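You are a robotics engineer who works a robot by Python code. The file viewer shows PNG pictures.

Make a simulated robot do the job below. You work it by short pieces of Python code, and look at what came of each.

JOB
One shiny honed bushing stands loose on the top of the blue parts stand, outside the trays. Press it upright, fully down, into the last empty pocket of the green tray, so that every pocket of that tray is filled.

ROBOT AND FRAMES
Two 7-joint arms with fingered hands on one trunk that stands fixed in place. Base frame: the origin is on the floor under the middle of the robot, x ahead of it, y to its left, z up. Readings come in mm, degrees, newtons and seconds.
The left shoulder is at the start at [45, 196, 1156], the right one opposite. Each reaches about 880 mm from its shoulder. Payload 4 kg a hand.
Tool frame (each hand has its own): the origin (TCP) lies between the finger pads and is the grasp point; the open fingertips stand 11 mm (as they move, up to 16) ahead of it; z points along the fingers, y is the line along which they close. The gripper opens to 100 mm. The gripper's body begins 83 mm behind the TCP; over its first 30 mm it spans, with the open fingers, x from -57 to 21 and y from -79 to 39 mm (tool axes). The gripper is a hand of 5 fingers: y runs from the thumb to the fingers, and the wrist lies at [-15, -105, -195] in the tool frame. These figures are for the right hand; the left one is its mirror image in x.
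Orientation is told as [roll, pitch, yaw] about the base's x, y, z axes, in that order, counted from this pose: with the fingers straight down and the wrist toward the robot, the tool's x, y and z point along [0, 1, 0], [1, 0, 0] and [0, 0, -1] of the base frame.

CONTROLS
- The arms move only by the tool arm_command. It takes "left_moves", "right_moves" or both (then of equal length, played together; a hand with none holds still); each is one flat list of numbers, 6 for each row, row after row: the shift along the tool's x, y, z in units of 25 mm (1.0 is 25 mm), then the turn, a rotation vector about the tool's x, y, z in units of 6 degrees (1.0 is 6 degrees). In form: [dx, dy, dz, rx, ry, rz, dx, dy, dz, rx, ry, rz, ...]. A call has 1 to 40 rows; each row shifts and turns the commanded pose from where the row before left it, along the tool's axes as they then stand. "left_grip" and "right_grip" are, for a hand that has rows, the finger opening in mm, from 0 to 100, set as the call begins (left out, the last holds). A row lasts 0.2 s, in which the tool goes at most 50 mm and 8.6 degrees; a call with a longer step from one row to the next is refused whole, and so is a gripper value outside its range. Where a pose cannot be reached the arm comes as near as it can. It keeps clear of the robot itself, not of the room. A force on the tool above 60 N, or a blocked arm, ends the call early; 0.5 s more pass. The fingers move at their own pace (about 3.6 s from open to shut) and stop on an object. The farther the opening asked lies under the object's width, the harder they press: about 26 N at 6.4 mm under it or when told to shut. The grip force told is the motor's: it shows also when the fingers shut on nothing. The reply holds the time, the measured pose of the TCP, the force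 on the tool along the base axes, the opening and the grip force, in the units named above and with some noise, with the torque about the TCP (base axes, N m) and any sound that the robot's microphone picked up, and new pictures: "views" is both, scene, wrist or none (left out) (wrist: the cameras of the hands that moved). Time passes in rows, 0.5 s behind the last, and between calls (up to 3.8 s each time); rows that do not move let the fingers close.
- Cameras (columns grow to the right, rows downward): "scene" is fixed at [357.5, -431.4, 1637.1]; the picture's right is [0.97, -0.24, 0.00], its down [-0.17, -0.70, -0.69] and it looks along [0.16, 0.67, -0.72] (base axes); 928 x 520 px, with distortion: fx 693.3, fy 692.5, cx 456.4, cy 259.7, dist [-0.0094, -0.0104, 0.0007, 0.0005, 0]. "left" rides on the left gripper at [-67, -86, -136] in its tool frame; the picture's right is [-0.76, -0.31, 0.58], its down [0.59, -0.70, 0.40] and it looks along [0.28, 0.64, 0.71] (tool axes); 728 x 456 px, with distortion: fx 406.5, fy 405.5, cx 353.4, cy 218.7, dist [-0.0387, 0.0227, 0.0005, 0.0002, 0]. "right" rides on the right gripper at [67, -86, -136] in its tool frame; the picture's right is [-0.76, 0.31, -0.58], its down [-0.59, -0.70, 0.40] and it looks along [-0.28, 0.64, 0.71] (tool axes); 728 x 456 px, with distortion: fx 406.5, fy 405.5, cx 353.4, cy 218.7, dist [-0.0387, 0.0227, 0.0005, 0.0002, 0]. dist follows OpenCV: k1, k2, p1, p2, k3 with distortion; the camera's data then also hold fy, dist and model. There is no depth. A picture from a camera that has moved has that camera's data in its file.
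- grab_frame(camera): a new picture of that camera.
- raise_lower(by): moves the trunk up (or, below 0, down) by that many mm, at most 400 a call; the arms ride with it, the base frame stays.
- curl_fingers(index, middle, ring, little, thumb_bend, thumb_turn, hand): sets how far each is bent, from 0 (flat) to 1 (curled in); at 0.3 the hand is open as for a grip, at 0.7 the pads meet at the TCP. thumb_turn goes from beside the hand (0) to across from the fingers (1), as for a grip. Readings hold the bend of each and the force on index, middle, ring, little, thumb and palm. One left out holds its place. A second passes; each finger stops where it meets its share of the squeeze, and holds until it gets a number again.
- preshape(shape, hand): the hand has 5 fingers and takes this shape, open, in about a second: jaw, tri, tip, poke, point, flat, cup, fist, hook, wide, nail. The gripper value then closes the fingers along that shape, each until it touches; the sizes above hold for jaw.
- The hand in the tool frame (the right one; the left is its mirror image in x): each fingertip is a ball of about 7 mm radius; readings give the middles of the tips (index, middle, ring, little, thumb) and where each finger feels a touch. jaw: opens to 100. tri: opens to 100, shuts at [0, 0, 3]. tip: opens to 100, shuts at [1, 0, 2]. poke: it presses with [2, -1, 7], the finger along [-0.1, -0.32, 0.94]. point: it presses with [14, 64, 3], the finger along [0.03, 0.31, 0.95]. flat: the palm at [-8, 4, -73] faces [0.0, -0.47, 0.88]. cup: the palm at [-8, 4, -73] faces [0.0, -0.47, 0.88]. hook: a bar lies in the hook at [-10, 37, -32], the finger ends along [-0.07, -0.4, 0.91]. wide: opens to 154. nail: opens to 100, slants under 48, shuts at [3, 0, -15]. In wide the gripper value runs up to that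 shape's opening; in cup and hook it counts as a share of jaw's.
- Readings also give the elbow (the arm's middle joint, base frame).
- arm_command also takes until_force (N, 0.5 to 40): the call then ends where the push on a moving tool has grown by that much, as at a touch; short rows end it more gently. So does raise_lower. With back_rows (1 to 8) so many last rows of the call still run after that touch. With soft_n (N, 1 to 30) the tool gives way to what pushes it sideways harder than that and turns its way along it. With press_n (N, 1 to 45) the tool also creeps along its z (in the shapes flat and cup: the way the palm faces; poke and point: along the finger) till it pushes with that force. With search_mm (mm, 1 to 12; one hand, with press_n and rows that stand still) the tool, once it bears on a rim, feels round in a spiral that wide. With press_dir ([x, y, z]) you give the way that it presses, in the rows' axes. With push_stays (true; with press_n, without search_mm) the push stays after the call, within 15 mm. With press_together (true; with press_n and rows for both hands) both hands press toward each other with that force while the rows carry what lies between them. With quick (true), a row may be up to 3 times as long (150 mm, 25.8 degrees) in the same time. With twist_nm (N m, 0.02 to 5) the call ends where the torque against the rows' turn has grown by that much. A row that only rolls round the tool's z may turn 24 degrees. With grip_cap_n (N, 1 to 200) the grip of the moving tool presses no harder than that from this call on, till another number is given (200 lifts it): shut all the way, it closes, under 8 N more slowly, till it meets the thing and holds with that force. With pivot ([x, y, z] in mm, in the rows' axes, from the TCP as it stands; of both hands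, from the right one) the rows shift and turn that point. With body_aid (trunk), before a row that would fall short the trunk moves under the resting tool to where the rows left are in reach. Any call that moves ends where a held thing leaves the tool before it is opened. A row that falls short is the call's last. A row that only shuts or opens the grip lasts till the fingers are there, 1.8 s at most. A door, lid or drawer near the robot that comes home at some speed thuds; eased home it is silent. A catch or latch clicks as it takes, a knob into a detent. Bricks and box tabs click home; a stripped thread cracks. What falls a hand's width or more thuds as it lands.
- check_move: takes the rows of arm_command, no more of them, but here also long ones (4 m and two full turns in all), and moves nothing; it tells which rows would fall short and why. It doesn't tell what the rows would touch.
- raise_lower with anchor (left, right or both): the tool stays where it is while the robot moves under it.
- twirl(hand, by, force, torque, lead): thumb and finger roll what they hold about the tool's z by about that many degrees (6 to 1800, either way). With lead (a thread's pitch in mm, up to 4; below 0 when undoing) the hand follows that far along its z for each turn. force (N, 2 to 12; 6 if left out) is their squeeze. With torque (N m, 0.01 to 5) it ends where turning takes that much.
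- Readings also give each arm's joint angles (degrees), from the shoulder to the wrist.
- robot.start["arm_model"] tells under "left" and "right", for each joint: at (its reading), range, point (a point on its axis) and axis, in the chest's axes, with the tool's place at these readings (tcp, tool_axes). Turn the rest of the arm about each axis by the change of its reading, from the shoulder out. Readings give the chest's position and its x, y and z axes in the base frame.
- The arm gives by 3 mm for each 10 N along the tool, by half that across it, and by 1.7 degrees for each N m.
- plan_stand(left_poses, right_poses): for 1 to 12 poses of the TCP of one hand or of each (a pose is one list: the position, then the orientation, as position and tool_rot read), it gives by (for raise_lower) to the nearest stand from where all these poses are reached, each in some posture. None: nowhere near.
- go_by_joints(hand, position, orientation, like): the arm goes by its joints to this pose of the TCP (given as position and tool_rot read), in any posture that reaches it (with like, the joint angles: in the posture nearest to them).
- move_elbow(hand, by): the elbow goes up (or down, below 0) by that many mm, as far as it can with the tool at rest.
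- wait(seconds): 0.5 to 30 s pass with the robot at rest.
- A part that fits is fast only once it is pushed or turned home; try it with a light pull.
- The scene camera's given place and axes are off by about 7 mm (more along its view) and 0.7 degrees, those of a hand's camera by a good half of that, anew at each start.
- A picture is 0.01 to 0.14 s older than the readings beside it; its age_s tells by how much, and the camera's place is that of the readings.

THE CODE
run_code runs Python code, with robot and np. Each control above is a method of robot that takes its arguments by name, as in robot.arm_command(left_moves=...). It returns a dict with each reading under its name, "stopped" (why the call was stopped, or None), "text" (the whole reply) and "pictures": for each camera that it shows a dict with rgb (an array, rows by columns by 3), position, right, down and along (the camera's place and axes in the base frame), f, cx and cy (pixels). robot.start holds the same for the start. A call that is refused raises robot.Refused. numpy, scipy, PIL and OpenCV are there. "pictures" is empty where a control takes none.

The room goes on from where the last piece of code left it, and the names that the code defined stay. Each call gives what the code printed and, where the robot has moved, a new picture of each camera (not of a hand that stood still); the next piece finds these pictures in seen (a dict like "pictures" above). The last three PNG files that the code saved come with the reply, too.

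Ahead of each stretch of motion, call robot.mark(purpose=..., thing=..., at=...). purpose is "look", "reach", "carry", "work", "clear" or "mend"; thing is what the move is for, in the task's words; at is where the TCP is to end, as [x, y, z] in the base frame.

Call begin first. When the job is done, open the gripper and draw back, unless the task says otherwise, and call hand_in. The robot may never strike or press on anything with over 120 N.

Request:
begin()

```text
The code runs in /workdir/runs/start0.
t: 0.0
left_position: [501.2, 359.5, 1156.9]
left_tool_rot: [0.0, -0.1, -0.1]
left_ft_force: [0.9, -0.5, -0.2]
left_ft_torque: [0.0, 0.04, -0.05]
left_opening: 99.8
left_grip_force: 0.1
left_shape: jaw
left_bend: [0.3, 0.3, 0.3, 0.3, 0.3, 0.98]
left_finger forces: [0.1, 0.0, 0.0, 0.1, 0.1, 0.0]
left_fingertips: [[-5.8, 54.5, 0.4], [11.1, 57.1, 3.8], [28.6, 57.4, -0.7], [43.2, 53.6, -21.3], [-0.8, -58.7, 3.6]]
left_joint angles: [68.0, 53.2, -12.5, 107.5, 61.7, -115.1, 23.7]
left_elbow: [242.7, 468.2, 1089.4]
right_position: [629.5, -122.2, 1109.9]
right_tool_rot: [0.1, -0.1, 0.0]
right_ft_force: [-0.2, -0.4, 0.0]
right_ft_torque: [0.04, 0.03, -0.03]
right_opening: 99.8
right_grip_force: 0.2
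right_shape: jaw
right_bend: [0.3, 0.3, 0.3, 0.3, 0.3, 0.98]
right_finger forces: [0.0, 0.1, 0.0, 0.1, 0.0, 0.0]
right_fingertips: [[6.1, 54.7, 0.0], [-11.1, 56.5, 4.0], [-27.8, 57.5, 0.2], [-43.4, 52.7, -21.1], [-0.3, -58.1, 3.3]]
right_joint angles: [74.8, 16.7, -29.4, 91.5, 31.0, -112.2, 31.1]
right_elbow: [366.3, -281.6, 1068.1]
trunk travel left (down, up): [-355.0, 392.0]
chest position: [26.0, -0.7, 1157.9]
chest axes: [[0.9965, 0.0001, -0.0836], [-0.0001, 1.0, -0.0001], [0.0836, 0.0001, 0.9965]]
at 0 s; pictures: scene, right, left
```

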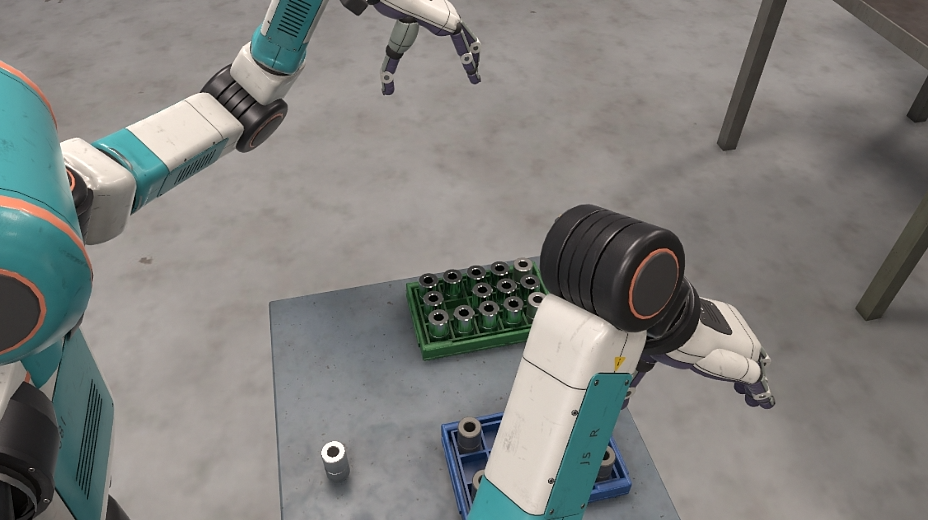

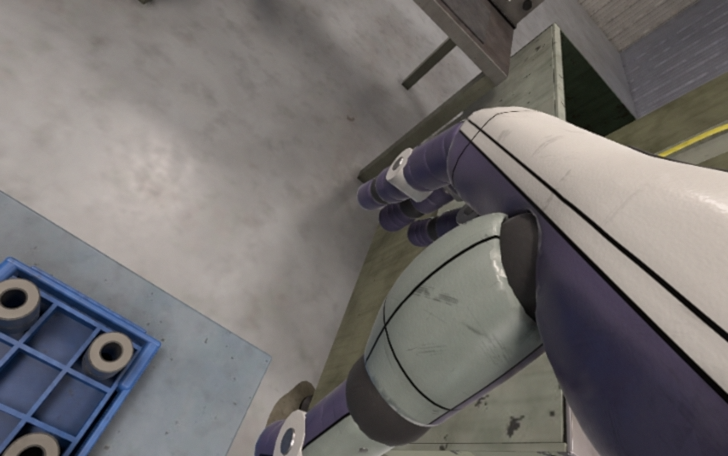

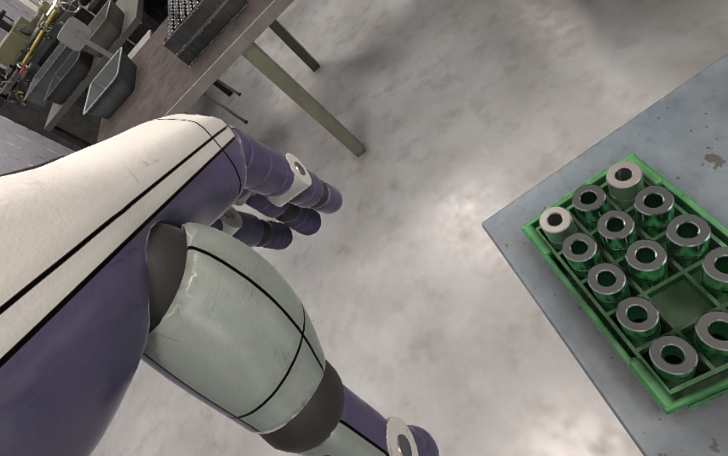

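```python
import cv2, json
from PIL import Image
S=robot.start
print(S.keys())
for k,p in S['pictures'].items():
    print(k,{a:(b if a!='rgb' else b.shape) for a,b in p.items()})
print(S['arm_model'])
def crop(p,box,sc,name):
    im=Image.fromarray(p['rgb'] if isinstance(p,dict) else p).crop(box)
    im=im.resize((int(im.width*sc),int(im.height*sc)),Image.BICUBIC); im.save(name)
P0=S['pictures']
crop(P0['scene'],(395,240,565,375),6,'a.png')
crop(P0['scene'],(295,420,375,500),10,'b.png')
crop(P0['left'],(508,136,728,426),4,'c.png')
```

```text
dict_keys(['stopped', 'text', 't', 'left_position', 'left_tool_rot', 'left_ft_force', 'left_ft_torque', 'left_opening', 'left_grip_force', 'left_shape', 'left_bend', 'left_finger forces', 'left_fingertips', 'left_joint angles', 'left_elbow', 'right_position', 'right_tool_rot', 'right_ft_force', 'right_ft_torque', 'right_opening', 'right_grip_force', 'right_shape', 'right_bend', 'right_finger forces', 'right_fingertips', 'right_joint angles', 'right_elbow', 'trunk travel left (down, up)', 'chest position', 'chest axes', 'pictures', 'arm_model'])
scene {'position': array([ 357.5, -431.4, 1637.1]), 'right': array([ 0.9717, -0.2363,  0.    ]), 'down': array([-0.1701, -0.6997, -0.6939]), 'along': array([ 0.1639,  0.6742, -0.7201]), 'f': 693.3, 'cx': 456.4, 'cy': 259.7, 'fy': 692.5, 'dist': array([-0.0094, -0.0104,  0.0007,  0.0005,  0.    ]), 'model': 'radial', 'age_s': 0.035, 'rgb': (520, 928, 3)}
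right {'position': array([ 543. ,  -55.9, 1245.9]), 'right': array([ 0.3084, -0.7566,  0.5766]), 'down': array([-0.7035, -0.5894, -0.3972]), 'along': array([ 0.6403, -0.2831, -0.714 ]), 'f': 406.5, 'cx': 353.4, 'cy': 218.7, 'fy': 405.5, 'dist': array([-0.0387,  0.0227,  0.0005,  0.0002,  0.    ]), 'model': 'radial', 'age_s': 0.027, 'rgb': (456, 728, 3)}
left {'position': array([ 415.7,  292.5, 1293.8]), 'right': array([-0.3075, -0.7572, -0.5763]), 'down': array([-0.703 ,  0.5888, -0.3988]), 'along': array([ 0.6413,  0.2825, -0.7134]), 'f': 406.5, 'cx': 353.4, 'cy': 218.7, 'fy': 405.5, 'dist': array([-0.0387,  0.0227,  0.0005,  0.0002,  0.    ]), 'model': 'radial', 'age_s': 0.026, 'rgb': (456, 728, 3)}
{'left': {'at': [67.96, 53.24, -12.48, 107.51, 61.72, -115.09, 23.73], 'range': [[-66.0, 170.0], [-23.0, 147.0], [-147.0, 147.0], [2.0, 144.0], [-164.0, 164.0], [-115.0, 115.0], [-172.0, 172.0]], 'point': [[19.5, 125.1, 0.3], [19.5, 196.1, 0.3], [76.6, 278.6, -22.8], [225.9, 467.1, -51.1], [280.8, 452.2, 38.1], [353.0, 373.7, 225.3], [389.7, 373.7, 184.3]], 'axis': [[0.0, -1.0, -0.0001], [0.3749, -0.0001, 0.9271], [-0.5549, -0.8011, 0.2243], [0.6442, -0.5843, -0.4936], [-0.3352, 0.3644, -0.8688], [-0.3003, -0.9154, -0.2681], [-0.6666, 0.0004, 0.7454]], 'slides': [False, False, False, False, False, False, False], 'tcp': [474.1, 358.6, 39.8], 'tool_axes': [[0.0004, 1.0, -0.0002], [0.9965, -0.0003, 0.0838], [0.0838, -0.0002, -0.9965]]}, 'right': {'at': [74.79, 16.68, -29.44, 91.53, 31.03, -112.19, 31.08], 'range': [[-66.0, 170.0], [-23.0, 147.0], [-147.0, 147.0], [2.0, 144.0], [-164.0, 164.0], [-115.0, 115.0], [-172.0, 172.0]], 'point': [[19.5, -125.3, 0.3], [19.5, -196.3, 0.3], [114.6, -225.9, -25.6], [347.8, -280.5, -61.5], [410.6, -240.3, 13.7], [483.8, -137.3, 188.2], [520.4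, -137.3, 147.2]], 'axis': [[0.0, -1.0, -0.0001], [-0.262, 0.0001, -0.9651], [0.9245, -0.287, -0.251], [-0.1125, -0.8343, 0.5397], [0.3395, 0.4782, 0.81], [0.3851, -0.8563, 0.3441], [0.6664, 0.0, -0.7456]], 'slides': [False, False, False, False, False, False, False], 'tcp': [604.9, -122.3, 2.7], 'tool_axes': [[-0.0002, 1.0, -0.0002], [0.9965, 0.0003, 0.0835], [0.0835, -0.0002, -0.9965]]}}
at 0 s; pictures: a.png, b.png, c.png
```

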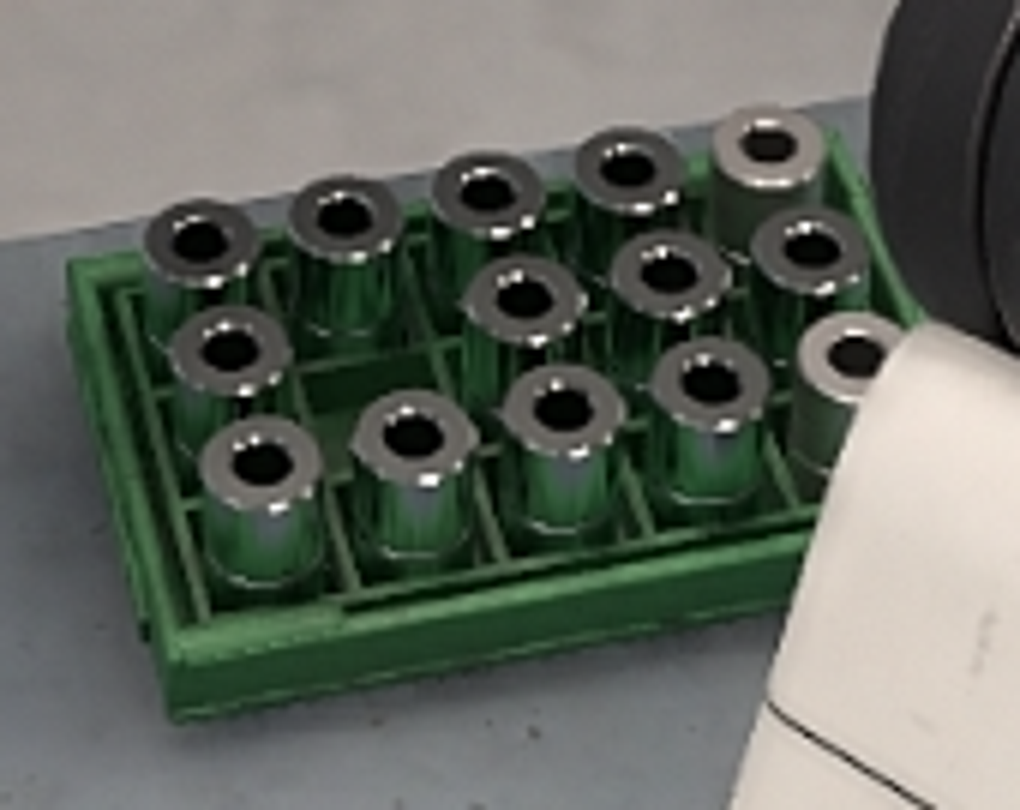

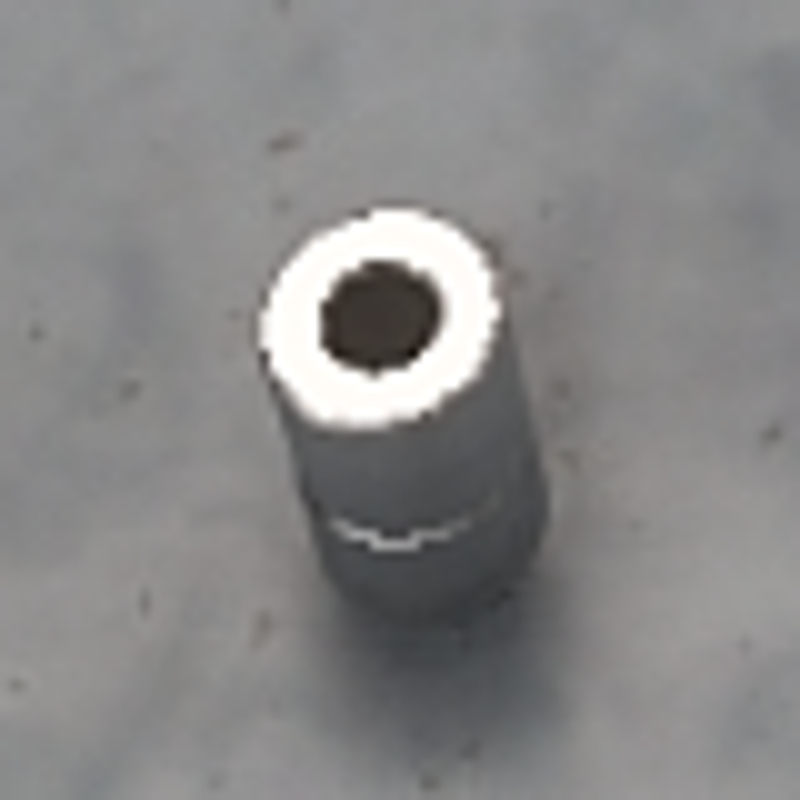

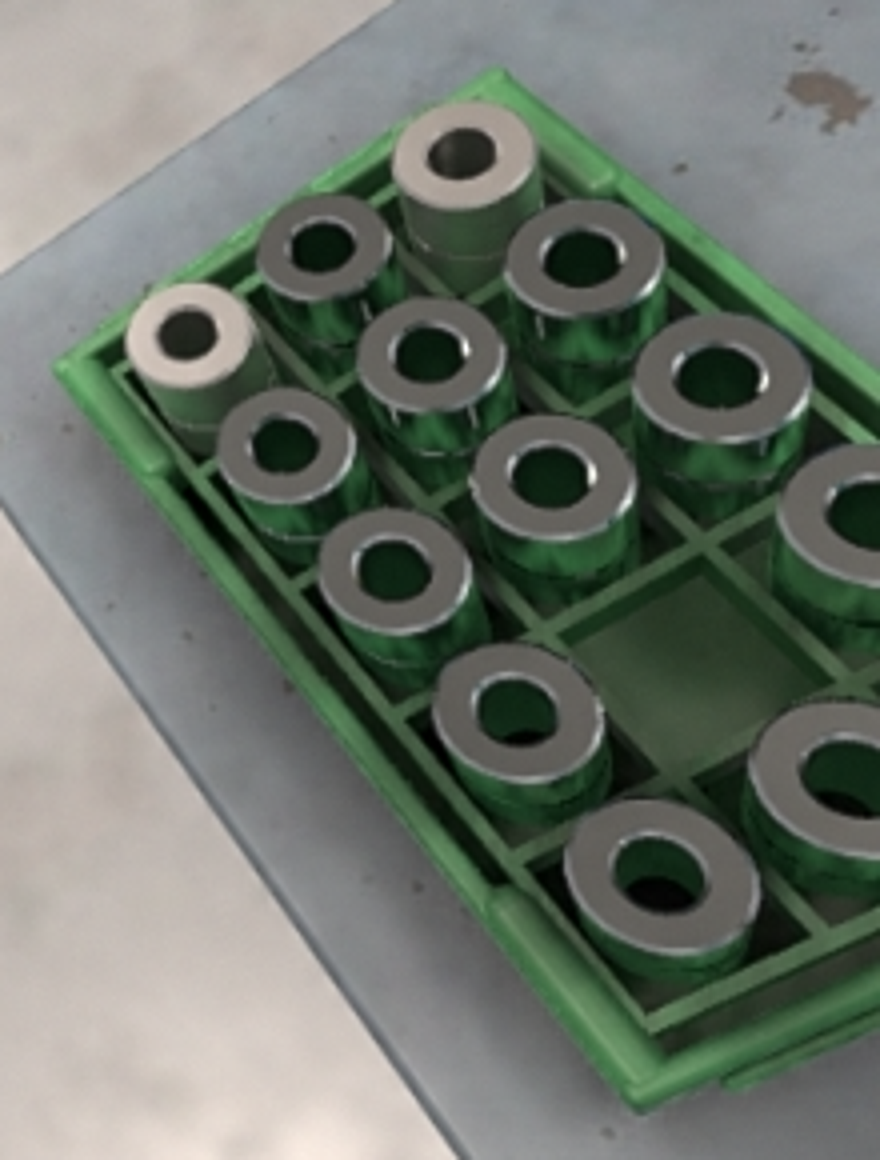

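```python
def KM(p): return np.array([[p['f'],0,p['cx']],[0,p['fy'],p['cy']],[0,0,1.]])
def RC(p): return np.array([p['right'],p['down'],p['along']]).T
def ray(p,uv):
    n=cv2.undistortPoints(np.array(uv,float).reshape(1,1,2),KM(p),np.array(p['dist'],float)).ravel()
    d=RC(p)@np.array([n[0],n[1],1.]); return np.array(p['position'],float),d/np.linalg.norm(d)
def proj(p,X):
    X=np.atleast_2d(X).astype(float); c=(X-p['position'])@RC(p)
    return cv2.projectPoints(c,np.zeros(3),np.zeros(3),KM(p),np.array(p['dist'],float))[0].reshape(-1,2)
def tri(rs):
    A=np.zeros((3,3));b=np.zeros(3)
    for o,d in rs:
        M=np.eye(3)-np.outer(d,d);A+=M;b+=M@o
    X=np.linalg.solve(A,b)
    return X,[np.linalg.norm(np.cross(X-o,d)) for o,d in rs]
def onz(p,uv,z):
    o,d=ray(p,uv); return o+d*(z-o[2])/d[2]
def un(pt,org,sc): return (np.array(pt)+.5)/sc-.5+np.array(org)
sc_={(0,0):(200,241),(0,1):(345,217),(0,2):(488,193),(0,3):(630,169),(0,4):(769,145),(1,0):(231,350),(1,2):(524,297),(1,3):(669,273),(1,4):(811,250),(2,0):(262,463),(2,1):(414,436),(2,2):(563,409),(2,3):(710,382),(2,4):(856,355)}
lf_={(0,4):(189,334),(0,3):(286,445),(0,2):(395,570),(0,1):(519,710),(0,0):(661,876),(1,4):(324,246),(1,3):(432,353),(1,2):(553,477),(1,0):(853,782),(2,4):(464,153),(2,3):(584,258),(2,2):(721,377),(2,1):(873,515)}
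scp={k:un(v,(395,240),6) for k,v in sc_.items()}
lfp={k:un(v,(508,136),4) for k,v in lf_.items()}
np.set_printoptions(precision=2,suppress=True)
for k in sorted(lfp):
    X,e=tri([ray(P0['scene'],scp[k]),ray(P0['left'],lfp[k])]); print(k,X,np.round(e,1))
```

```text
(0, 0) [473.2  253.04 873.18] [7.1 7.1]
(0, 1) [511.21 252.53 872.33] [6. 6.]
(0, 2) [549.1  252.71 871.07] [5.2 5.2]
(0, 3) [587.21 252.61 870.48] [4.3 4.3]
(0, 4) [625.06 252.5  870.45] [3.2 3.2]
(1, 0) [472.83 215.48 874.21] [7.1 7.1]
(1, 2) [548.09 214.61 873.81] [5.2 5.2]
(1, 3) [585.97 214.06 873.35] [4.2 4.2]
(1, 4) [623.7  213.99 872.45] [3.1 3.1]
(2, 1) [510.36 177.43 875.41] [5.8 5.8]
(2, 2) [547.48 176.52 875.71] [5.1 5.1]
(2, 3) [584.97 176.43 875.42] [4.1 4.1]
(2, 4) [622.51 176.31 875.43] [3.3 3.3]
at 0 s; pictures: none, as the robot has not moved
```

```python
def avg(cam,n=6):
    fs=[]
    for i in range(n):
        r=robot.grab_frame(camera=cam); p=r['pictures'][cam]; fs.append(p['rgb'].astype(float))
    p=dict(p); p['rgb']=np.clip(np.mean(fs,0),0,255).astype(np.uint8); return p
A0={c:avg(c) for c in ['scene','left','right']}
for c in A0: print(c,A0[c]['position'],A0[c]['along'])
crop(A0['scene'],(350,0,510,110),7,'a.png')
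crop(A0['scene'],(570,290,800,520),5,'b.png')
crop(A0['right'],(0,180,330,456),3.5,'c.png')
```

```text
scene [ 357.5 -431.4 1637.1] [ 0.16  0.67 -0.72]
left [ 415.7  292.5 1293.8] [ 0.64  0.28 -0.71]
right [ 543.   -55.9 1245.9] [ 0.64 -0.28 -0.71]
at 0 s; pictures: a.png, b.png, c.png
```

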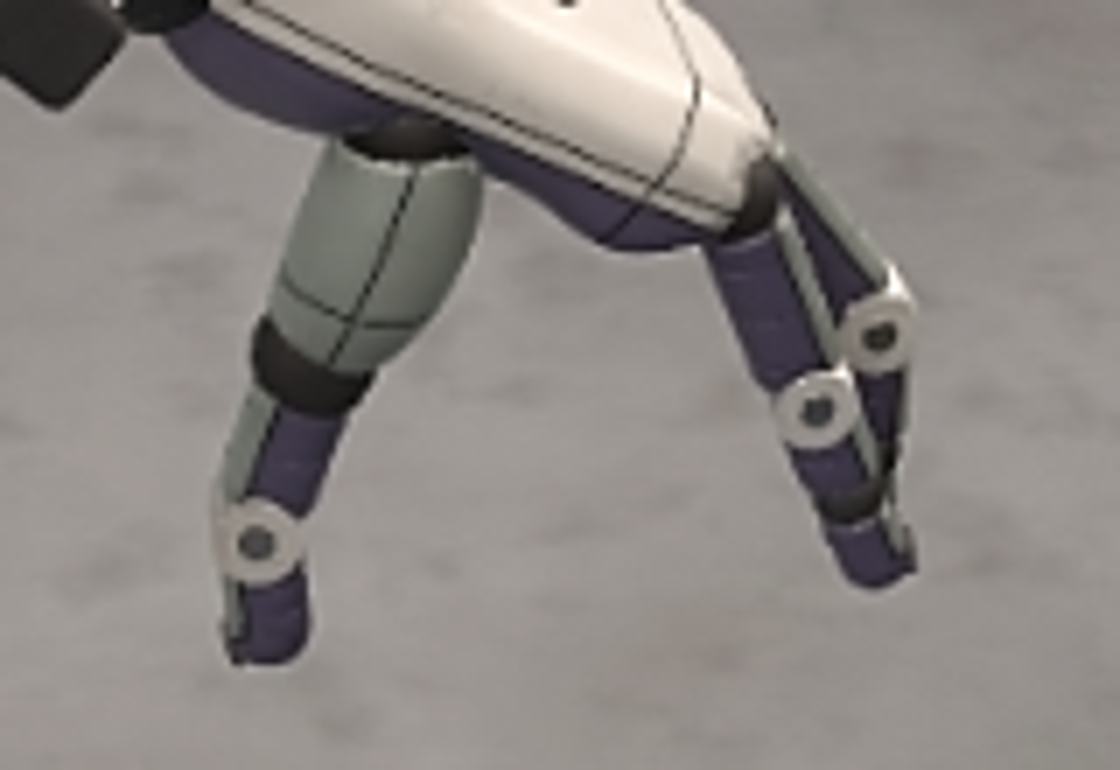

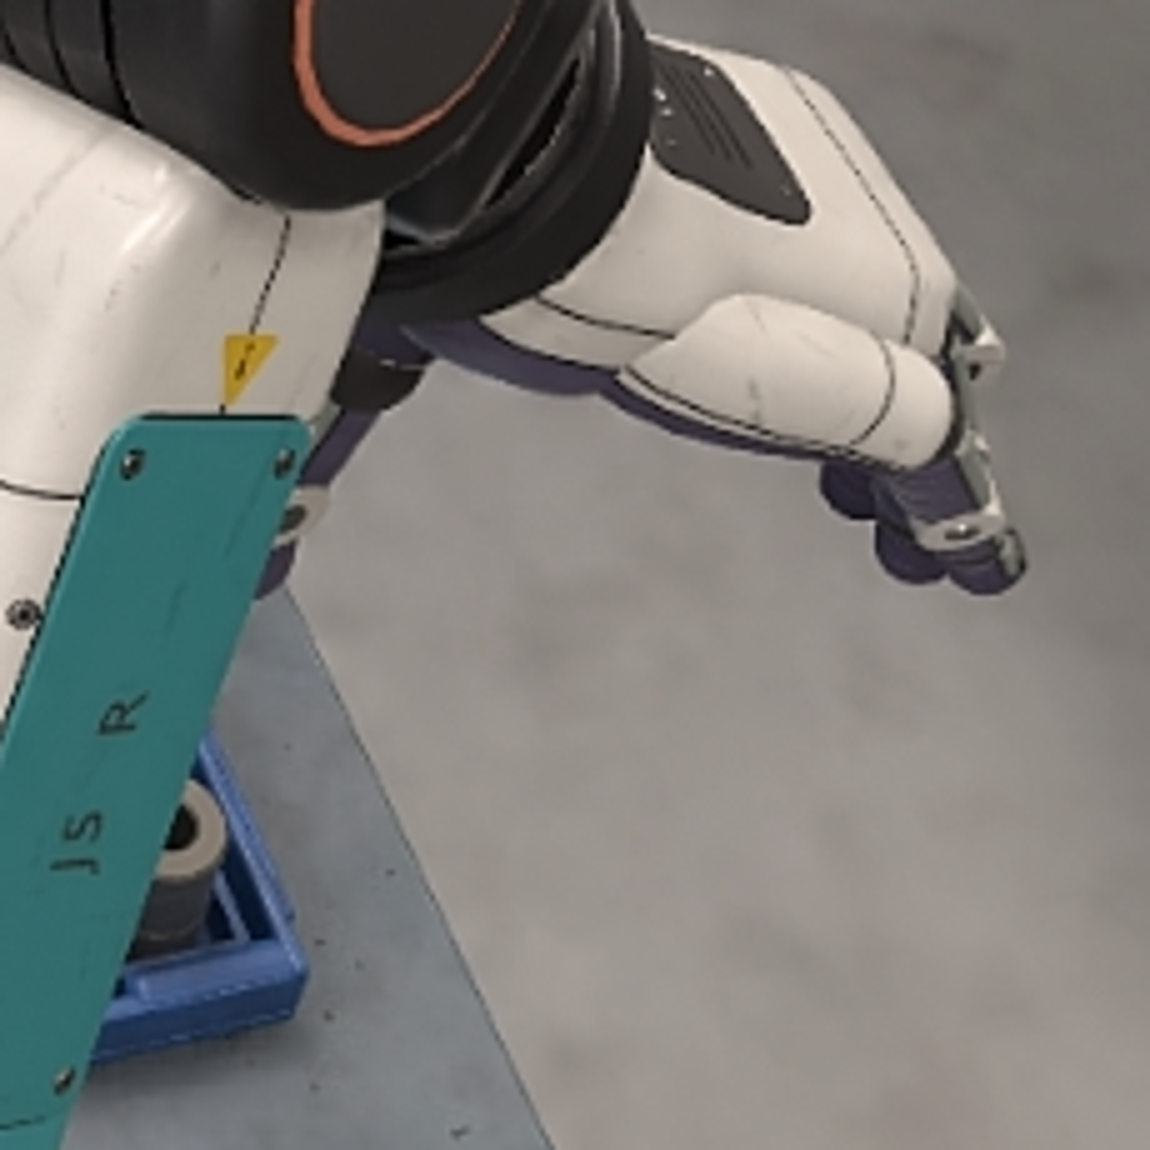

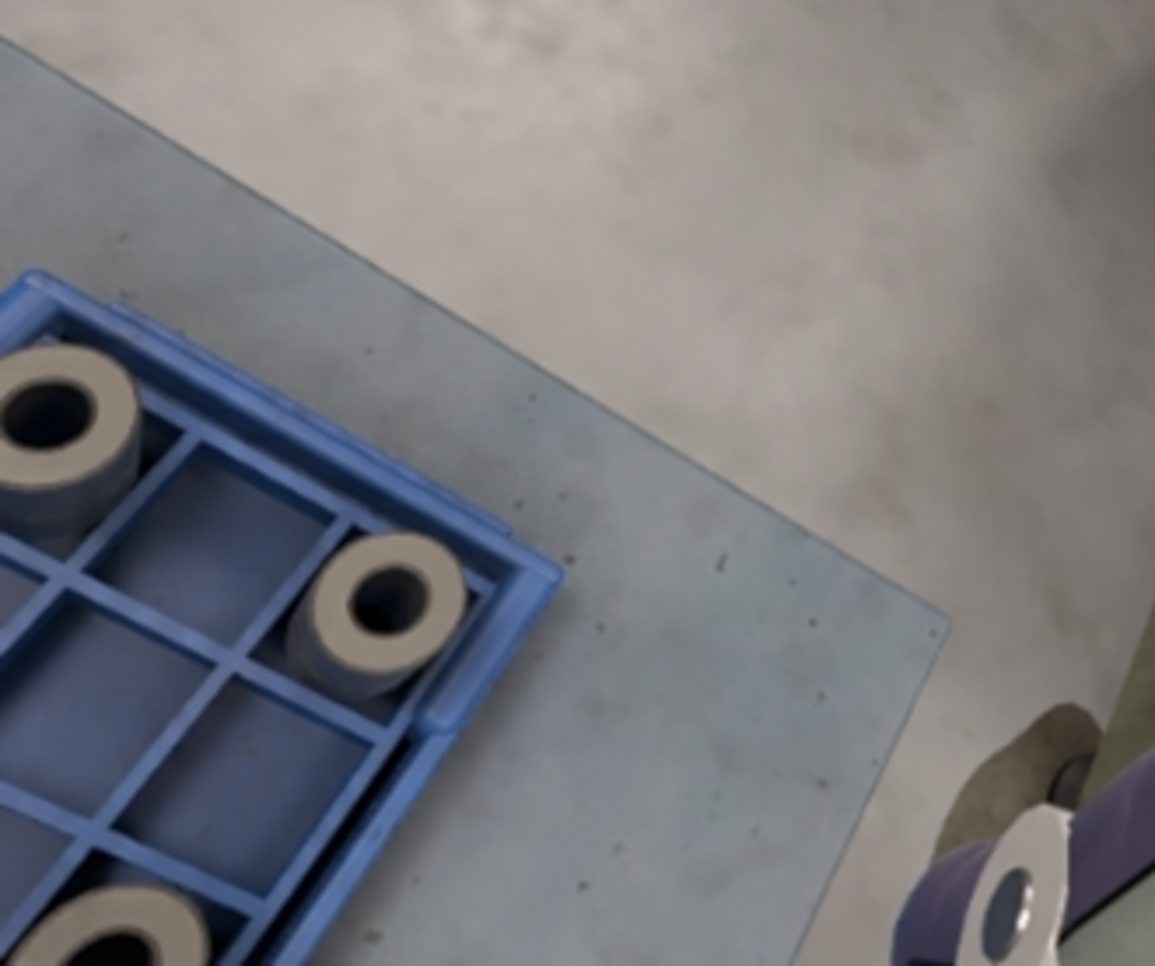

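```python
from scipy.spatial.transform import Rotation as Rot
from scipy.optimize import least_squares
R0=np.array([[0,1,0],[1,0,0],[0,0,-1.]]).T
def Rof(rpy): return Rot.from_euler('xyz',rpy,degrees=True).as_matrix()@R0
def rpyof(R): return Rot.from_matrix(R@R0.T).as_euler('xyz',degrees=True)
def tipsW(r,h): return np.array(r[h+'_position'])+np.array(r[h+'_fingertips'])@Rof(r[h+'_tool_rot']).T
for h,org,s in [('left',(350,0),7),('right',(570,290),5)]:
    uv=proj(A0['scene'],tipsW(S,h)); print(h,(uv-org+.5)*s-.5)
def adj(p,d):
    q=dict(p); R=RC(p); q['position']=p['position']+R@d[:3]
    R2=R@Rot.from_rotvec(np.radians(d[3:6])).as_matrix()
    q['right'],q['down'],q['along']=R2.T; return q
def grid(g,k):
    a=np.radians(g[3]); i,j=k
    u=(j-1)*g[4]; v=-(i-1)*g[5]
    return np.array([g[0]+u*np.cos(a)-v*np.sin(a),g[1]+u*np.sin(a)+v*np.cos(a),g[2]])
tipobs=[(tipsW(S,'left')[4],un((270,630),(350,0),7)),(tipsW(S,'left')[0],un((872,553),(350,0),7)),
        (tipsW(S,'right')[3],un((985,553),(570,290),5)),(tipsW(S,'right')[2],un((917,542),(570,290),5)),(tipsW(S,'right')[1],un((860,480),(570,290),5))]
def res(x,usetips=True):
    ps=adj(A0['scene'],x[0:6]);pl=adj(A0['left'],x[6:12]);g=x[12:18]
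    r=[x[0:3]/[4,4,7],x[3:6]/.45,x[6:9]/[2.5,2.5,4],x[9:12]/.27]
    for k in scp: r.append((proj(ps,grid(g,k))[0]-scp[k])/.4)
    for k in lfp: r.append((proj(pl,grid(g,k))[0]-lfp[k])/.6)
    if usetips:
        for X,uv in tipobs[:2]: r.append((proj(ps,X)[0]-uv)/1.2)
    return np.concatenate(r)
x0=np.r_[np.zeros(12),510,215,873,0,38,38]
for ut in [False,True]:
    s=least_squares(res,x0,args=(ut,)); print(s.x,s.cost); print(np.sqrt(np.diag(np.linalg.inv(s.jac.T@s.jac))))
    ps=adj(A0['scene'],s.x[:6]); print(onz(ps,un((380,317),(295,420),10),s.x[14]-3))
```

```text
left [[785.82 490.01]
 [777.71 458.63]
 [757.55 391.19]
 [720.17 258.07]
 [184.21 568.7 ]]
right [[737.03 330.6 ]
 [785.58 415.63]
 [842.54 477.43]
 [899.34 488.  ]
 [181.36 490.8 ]]
[ -4.18  -2.72  -4.86   0.55  -0.59  -0.07   0.76  -1.01   4.12  -0.1
  -0.02   0.01 502.62 219.47 892.44  -0.31  36.38  36.15] 10.033634413233376
[3.48 3.57 6.68 0.23 0.24 0.24 2.41 2.43 3.71 0.25 0.25 0.24 3.53 2.98
 5.87 0.25 0.38 0.37]
[299.09  10.54 889.44]
[ -4.88  -2.2   -3.67   0.52  -0.64  -0.14   1.74  -0.26   3.99  -0.19
   0.03   0.   501.06 219.05 891.6   -0.25  36.34  36.13] 10.452084274570907
[3.28 3.34 6.26 0.21 0.21 0.22 1.95 2.17 2.55 0.22 0.24 0.24 1.76 2.87
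 4.3  0.24 0.34 0.34]
[298.02  10.15 888.6 ]
at 0 s; pictures: none, as the robot has not moved
```

```python
X0=s.x.copy()
ps=adj(A0['scene'],X0[:6]);pl=adj(A0['left'],X0[6:12]);G=X0[12:]
def circ(c,r,n=48):
    t=np.linspace(0,2*np.pi,n+1); return np.array(c)+np.c_[r*np.cos(t),r*np.sin(t),0*t]
def over(p,box,sc,curves,name,gain=1.):
    im=np.array(Image.fromarray(p['rgb']).crop(box).resize((int((box[2]-box[0])*sc),int((box[3]-box[1])*sc)),Image.BICUBIC))
    if gain!=1: im=(255*(im/255.)**(1/gain)).astype(np.uint8)
    for C,col in curves:
        uv=(proj(p,C)-box[:2]+.5)*sc-.5
        if len(uv)==1: cv2.circle(im,tuple(int(v) for v in uv[0]),3,col,-1)
        else: cv2.polylines(im,[np.round(uv*16).astype(np.int32)],False,col,1,cv2.LINE_AA,4)
    Image.fromarray(im).save(name)
B=onz(ps,un((380,317),(295,420),10),G[2]-3)
over(ps,(295,420,375,500),10,[(circ(B,14),(255,0,0)),(circ(B-[0,0,40],14),(255,255,0)),(circ(B-[0,0,45],14),(0,255,255))],'a.png',1.4)
def sq(c,h,z): return np.array([[c[0]+a*h,c[1]+b*h,z] for a,b in [(1,1),(1,-1),(-1,-1),(-1,1),(1,1)]])
over(pl,(608,230,728,390),7,[(circ(grid(G,k),14),(255,0,0)) for k in scp]+[(sq(G,18.1,G[2]-25),(255,255,0))],'b.png',1.5)
over(pl,(608,230,728,390),7,[],'c.png',1.8)
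for yaw in [-45,-60,-90]:
    print(yaw,robot.plan_stand(left_poses=[[298,10,880,0,0,yaw],[298,10,960,0,0,yaw],[501,219,960,0,0,-45],[501,219,882,0,0,-45]]))
print(robot.plan_stand(right_poses=[[298,10,880,0,0,45],[298,10,960,0,0,45],[501,219,960,0,0,45],[501,219,882,0,0,45]]))
```

```text
-45 {'stopped': None, 'text': 'by: 200.0', 'by': 200.0, 'pictures': {}}
-60 {'stopped': None, 'text': 'by: 100.0', 'by': 100.0, 'pictures': {}}
-90 {'stopped': None, 'text': 'by: 0.0', 'by': 0.0, 'pictures': {}}
{'stopped': None, 'text': 'by: 200.0', 'by': 200.0, 'pictures': {}}
at 0 s; pictures: scene, a.png, b.png, c.png
```

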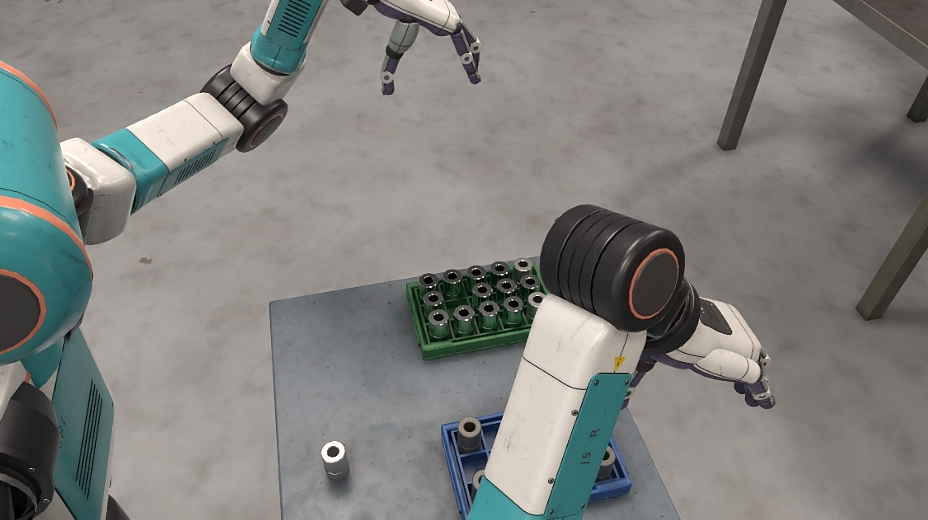

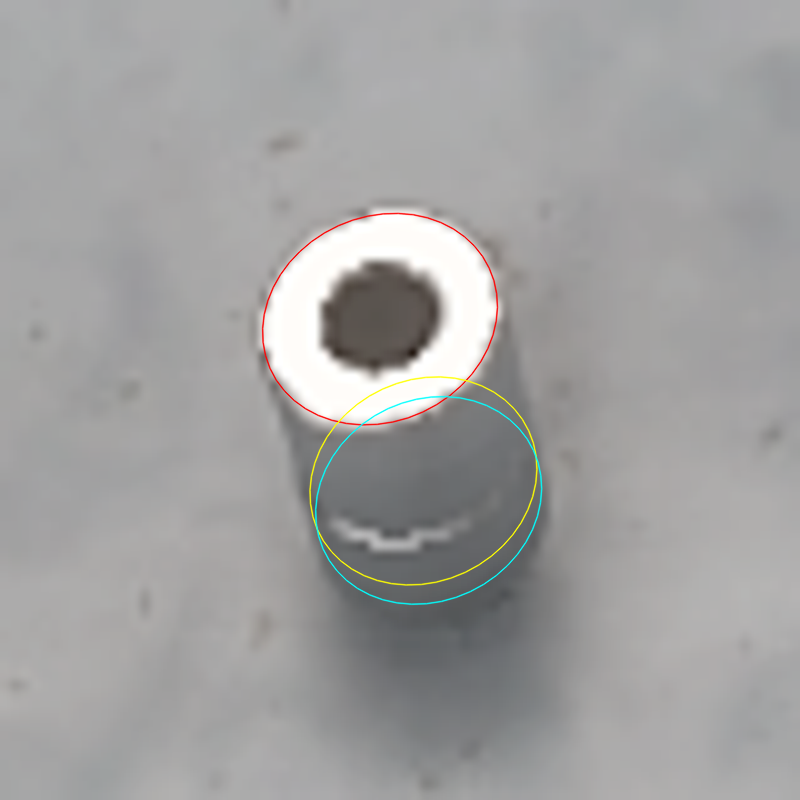

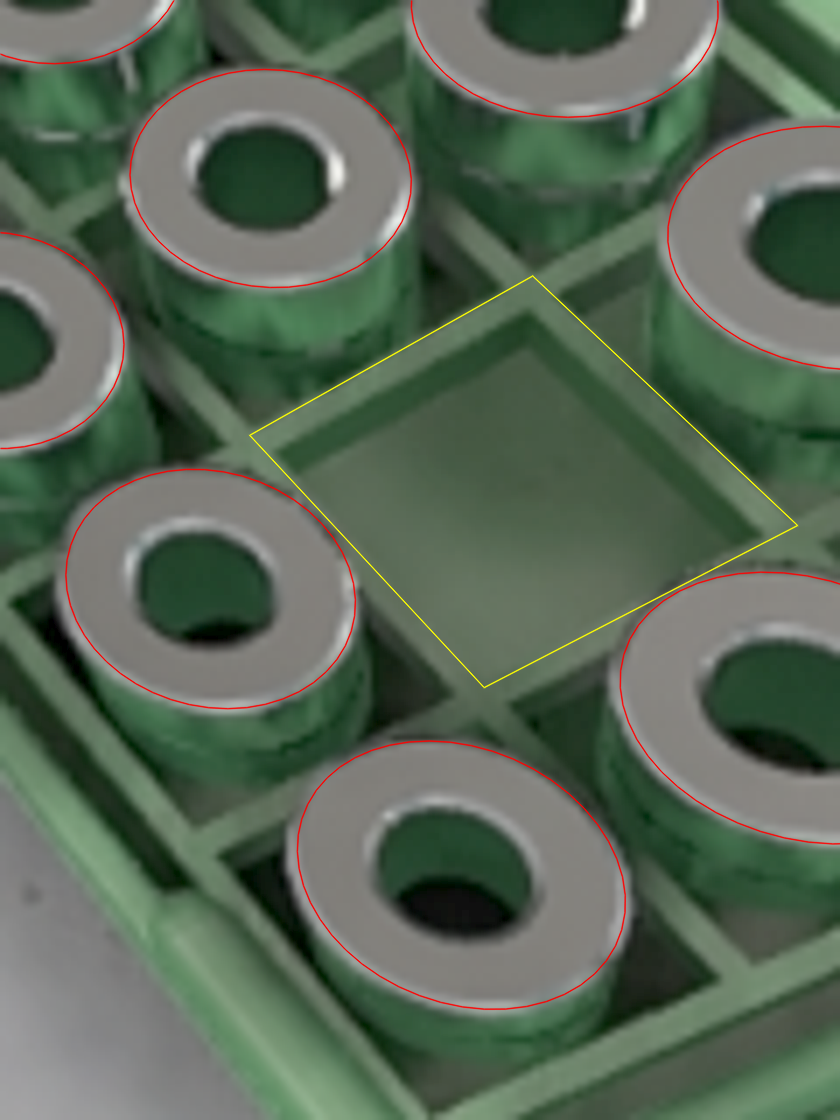

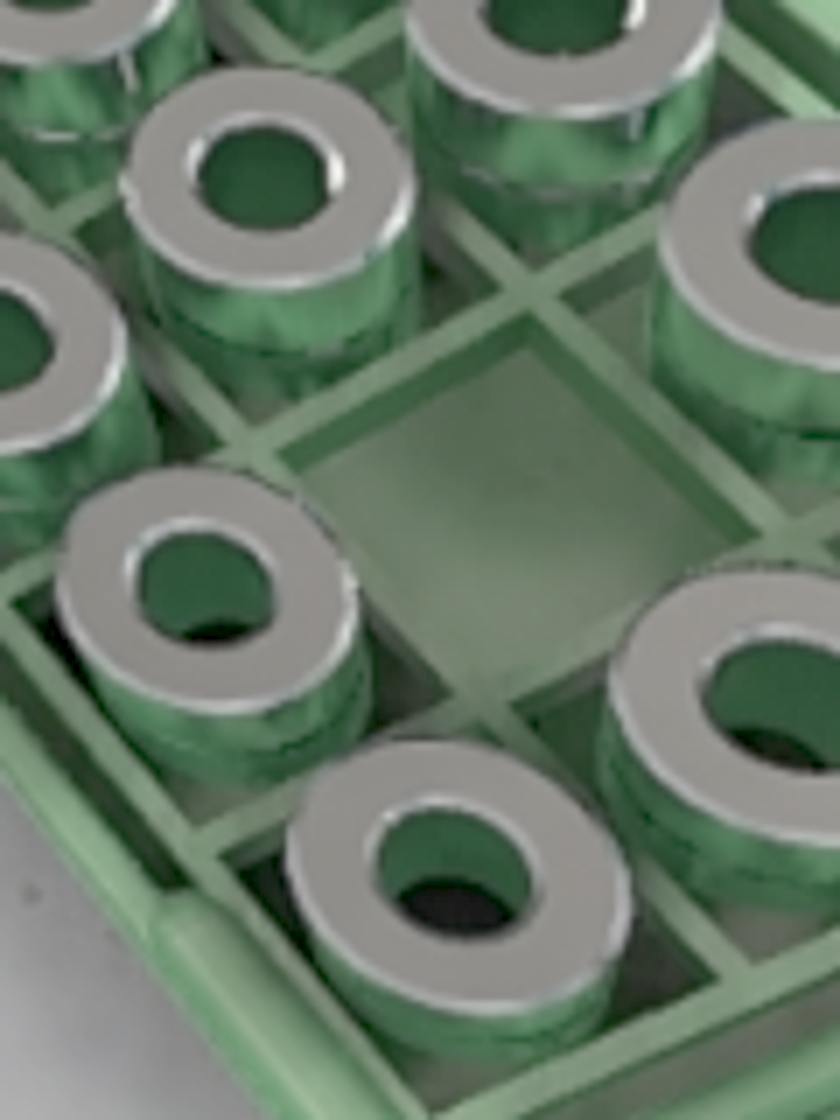

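```python
def rows_of(poses):
    out=[]
    for (p0,Ra),(p1,Rb) in zip(poses[:-1],poses[1:]):
        out+=list(Ra.T@(np.array(p1,float)-np.array(p0,float))/25)+list(np.degrees(Rot.from_matrix(Ra.T@Rb).as_rotvec())/6)
    return [float(v) for v in out]
def pose(r,h='left'): return np.array(r[h+'_position'],float),Rof(r[h+'_tool_rot'])
def ease(t): return .5-.5*np.cos(np.pi*t)
def bez(P,t):
    P=[np.array(p,float) for p in P]
    while len(P)>1: P=[a+(b-a)*t for a,b in zip(P[:-1],P[1:])]
    return P[0]
def path(a,b,n,ctrl=()):
    rv=Rot.from_matrix(a[1].T@b[1]).as_rotvec()
    return [(bez([a[0],*ctrl,b[0]],ease(i/n)),a[1]@Rot.from_rotvec(rv*ease(i/n)).as_matrix()) for i in range(n+1)]
for yaw in [-80,-90,-100]:
    Rg=Rof([0,0,yaw]);Rp=Rof([0,0,-45])
    pp=path(pose(S),([298,10,940],Rg),20)+[([298,10,875],Rg),([298,10,930],Rg),([400,115,970],Rof([0,0,(yaw-45)/2])),([501,219,945],Rp),([501,219,878],Rp)]
    print(yaw,robot.check_move(left_moves=rows_of(pp))['text'])
```

```text
-80 every row is in reach
left fingertips at the last pose, as now bent (base frame): [[536.0, 175.0, 879.0], [549.0, 186.0, 875.0], [562.0, 197.0, 879.0], [570.0, 210.0, 900.0], [460.0, 259.0, 876.0]]
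-90 every row is in reach
left fingertips at the last pose, as now bent (base frame): [[535.0, 175.0, 879.0], [549.0, 186.0, 875.0], [562.0, 197.0, 879.0], [569.0, 210.0, 900.0], [460.0, 259.0, 876.0]]
-100 every row is in reach
left fingertips at the last pose, as now bent (base frame): [[536.0, 175.0, 879.0], [549.0, 186.0, 875.0], [562.0, 197.0, 879.0], [570.0, 210.0, 900.0], [460.0, 259.0, 876.0]]
at 0 s; pictures: scene
```

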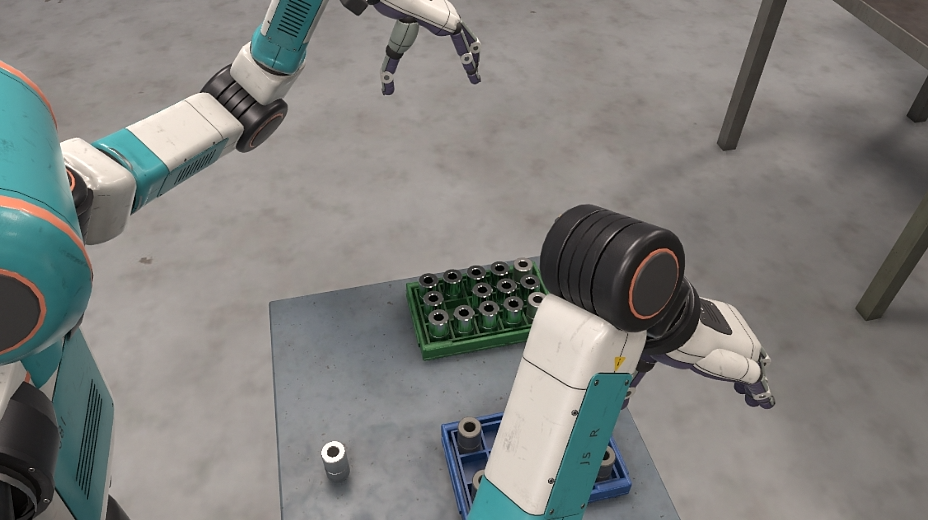

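```python
for uv in [(270,301),(282,519),(680,519)]: print(onz(ps,uv,842))
print(onz(pl,(482,224),842))
pL,RL=pose(S)
camt=RL.T@(A0['left']['position']-pL); camR=RL.T@RC(A0['left']); print(camt,camR)
def camat(ps_):
    q=dict(A0['left']); q['position']=ps_[0]+ps_[1]@camt; q['right'],q['down'],q['along']=(ps_[1]@camR).T; return q
pp=path(pose(S),([298,10,935],Rof([0,0,-85])),20)
for i in range(6,21):
    c=camat(pp[i]); print(i,pp[i][0],rpyof(pp[i][1])[2].round(),proj(c,[G[:3],B]).ravel())
```

```text
[227.99 313.92 842.  ]
[226.76 -37.69 842.  ]
[ 684.83 -145.82  842.  ]
[681.78 317.6  842.  ]
[ -67.15  -85.14 -137.05] [[-0.76  0.59  0.28]
 [-0.31 -0.7   0.64]
 [ 0.58  0.4   0.71]]
6 [ 459.32  287.47 1111.16] -18.0 [ 525.26  273.62 1315.94  189.47]
7 [ 445.73  264.08 1096.32] -23.0 [ 482.61  281.91 1067.5   159.13]
8 [ 431.    238.75 1080.24] -29.0 [439.7  297.51 910.17 143.49]
9 [ 415.49  212.09 1063.31] -36.0 [397.86 321.3  798.35 138.  ]
10 [ 399.6   184.75 1045.95] -43.0 [358.03 353.96 711.6  141.  ]
11 [ 383.71  157.41 1028.59] -49.0 [320.86 396.15 641.26 151.29]
12 [ 368.2   130.75 1011.66] -56.0 [286.66 448.71 583.45 167.58]
13 [353.47 105.42 995.58] -62.0 [255.45 512.83 536.16 188.5 ]
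14 [339.88  82.03 980.74] -68.0 [226.72 590.68 498.07 212.57]
15 [327.76  61.18 967.5 ] -73.0 [199.03 686.72 468.15 238.23]
16 [317.4   43.37 956.19] -77.0 [169.35 810.03 445.45 263.7 ]
17 [309.07  29.05 947.09] -80.0 [133.23 974.37 429.11 286.97]
18 [302.97  18.55 940.43] -83.0 [  88.78 1182.88  418.24  305.85]
19 [299.25  12.15 936.37] -84.0 [  45.72 1387.36  412.09  318.22]
20 [298.  10. 935.] -85.0 [  26.81 1477.82  410.11  322.54]
at 0 s; pictures: none, as the robot has not moved
```

```python
def show(r,h='left'):
    print('t',r['t'],'stopped',r['stopped'])
    for k in r:
        if k.startswith(h+'_') or 'sound' in k: print(' ',k,r[k])
robot.mark(purpose="reach",thing="loose honed bushing",at=[298,10,876])
r=robot.preshape(shape='tip',hand='left'); show(r)
cmd=(np.array([415.,212,1063]),Rof([0,0,-36]))
r=robot.arm_command(left_moves=rows_of(path(pose(S),cmd,9))); show(r)
R1=r; A1={c:avg(c) for c in ['scene','left']}
```

```text
t 0.9 stopped None
  left_position [501.1, 359.5, 1156.9]
  left_tool_rot [0.0, -0.1, -0.1]
  left_ft_force [0.5, -0.9, 0.0]
  left_ft_torque [-0.01, -0.01, 0.01]
  left_opening 99.8
  left_grip_force 0.1
  left_shape tip
  left_bend [0.3, 0.9, 0.91, 0.92, 0.29, 0.98]
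  left_finger forces [0.0, 0.0, 0.0, 0.1, 0.1, 0.0]
  left_fingertips [[-1.0, 54.5, 0.2], [8.8, -11.2, -29.4], [23.9, -15.5, -34.9], [34.6, -14.1, -42.7], [-0.8, -58.7, 3.6]]
  left_joint angles [68.0, 53.2, -12.5, 107.5, 61.7, -115.1, 23.8]
  left_elbow [242.7, 468.2, 1089.4]
t 3.2 stopped None
  left_position [414.4, 210.7, 1062.7]
  left_tool_rot [-0.1, -0.1, -35.8]
  left_ft_force [-0.8, 0.2, 0.0]
  left_ft_torque [-0.03, -0.04, 0.0]
  left_opening 99.8
  left_grip_force 0.0
  left_shape tip
  left_bend [0.3, 0.91, 0.94, 0.95, 0.29, 0.98]
  left_finger forces [0.1, 0.1, 0.0, 0.1, 0.1, 0.0]
  left_fingertips [[-1.0, 54.5, 0.2], [8.4, -11.8, -31.4], [24.0, -16.2, -40.6], [33.4, -16.0, -48.1], [-0.8, -58.7, 3.6]]
  left_joint angles [55.0, 62.8, -20.8, 132.4, 83.9, -91.2, 21.1]
  left_elbow [190.4, 495.8, 1071.6]
at 3 s; pictures: scene, left
```

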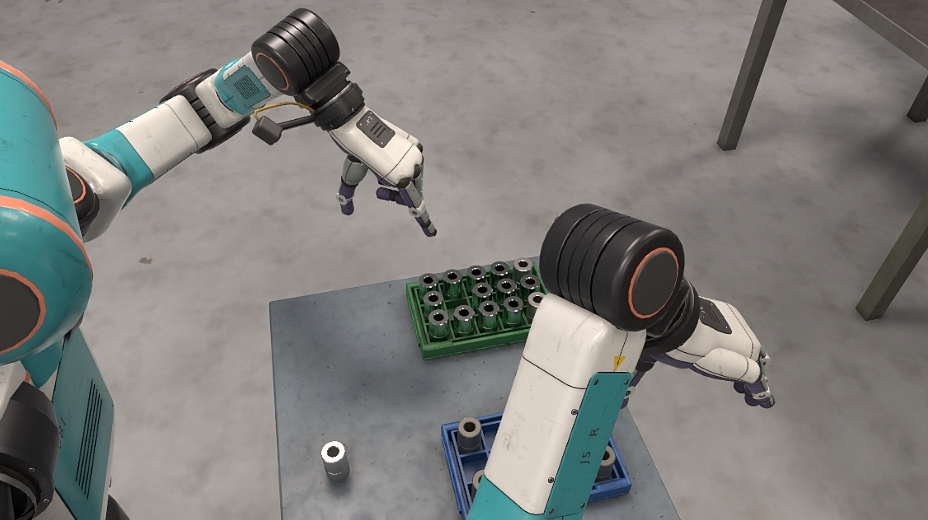

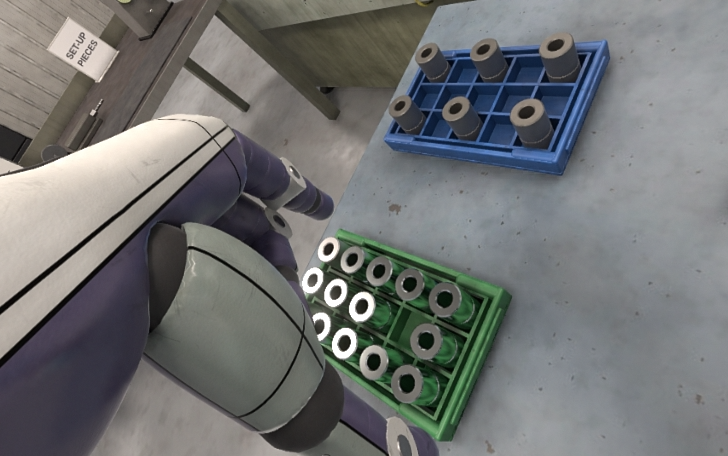

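```python
pl1=adj(A1['left'],X0[6:12])
over(pl1,(290,225,490,425),5,[(circ(grid(G,k),14.5),(255,0,0)) for k in scp]+[(sq(G,18.1,G[2]-33),(255,255,0))],'a.png',1.3)
over(pl1,(380,20,620,180),4,[],'b.png',1.3)
ps1=adj(A1['scene'],X0[:6])
over(ps1,(320,140,460,250),7,[(t[None],(255,0,0)) for t in tipsW(R1,'left')],'c.png',1.3)
```

```text
at 3 s; pictures: a.png, b.png, c.png
```

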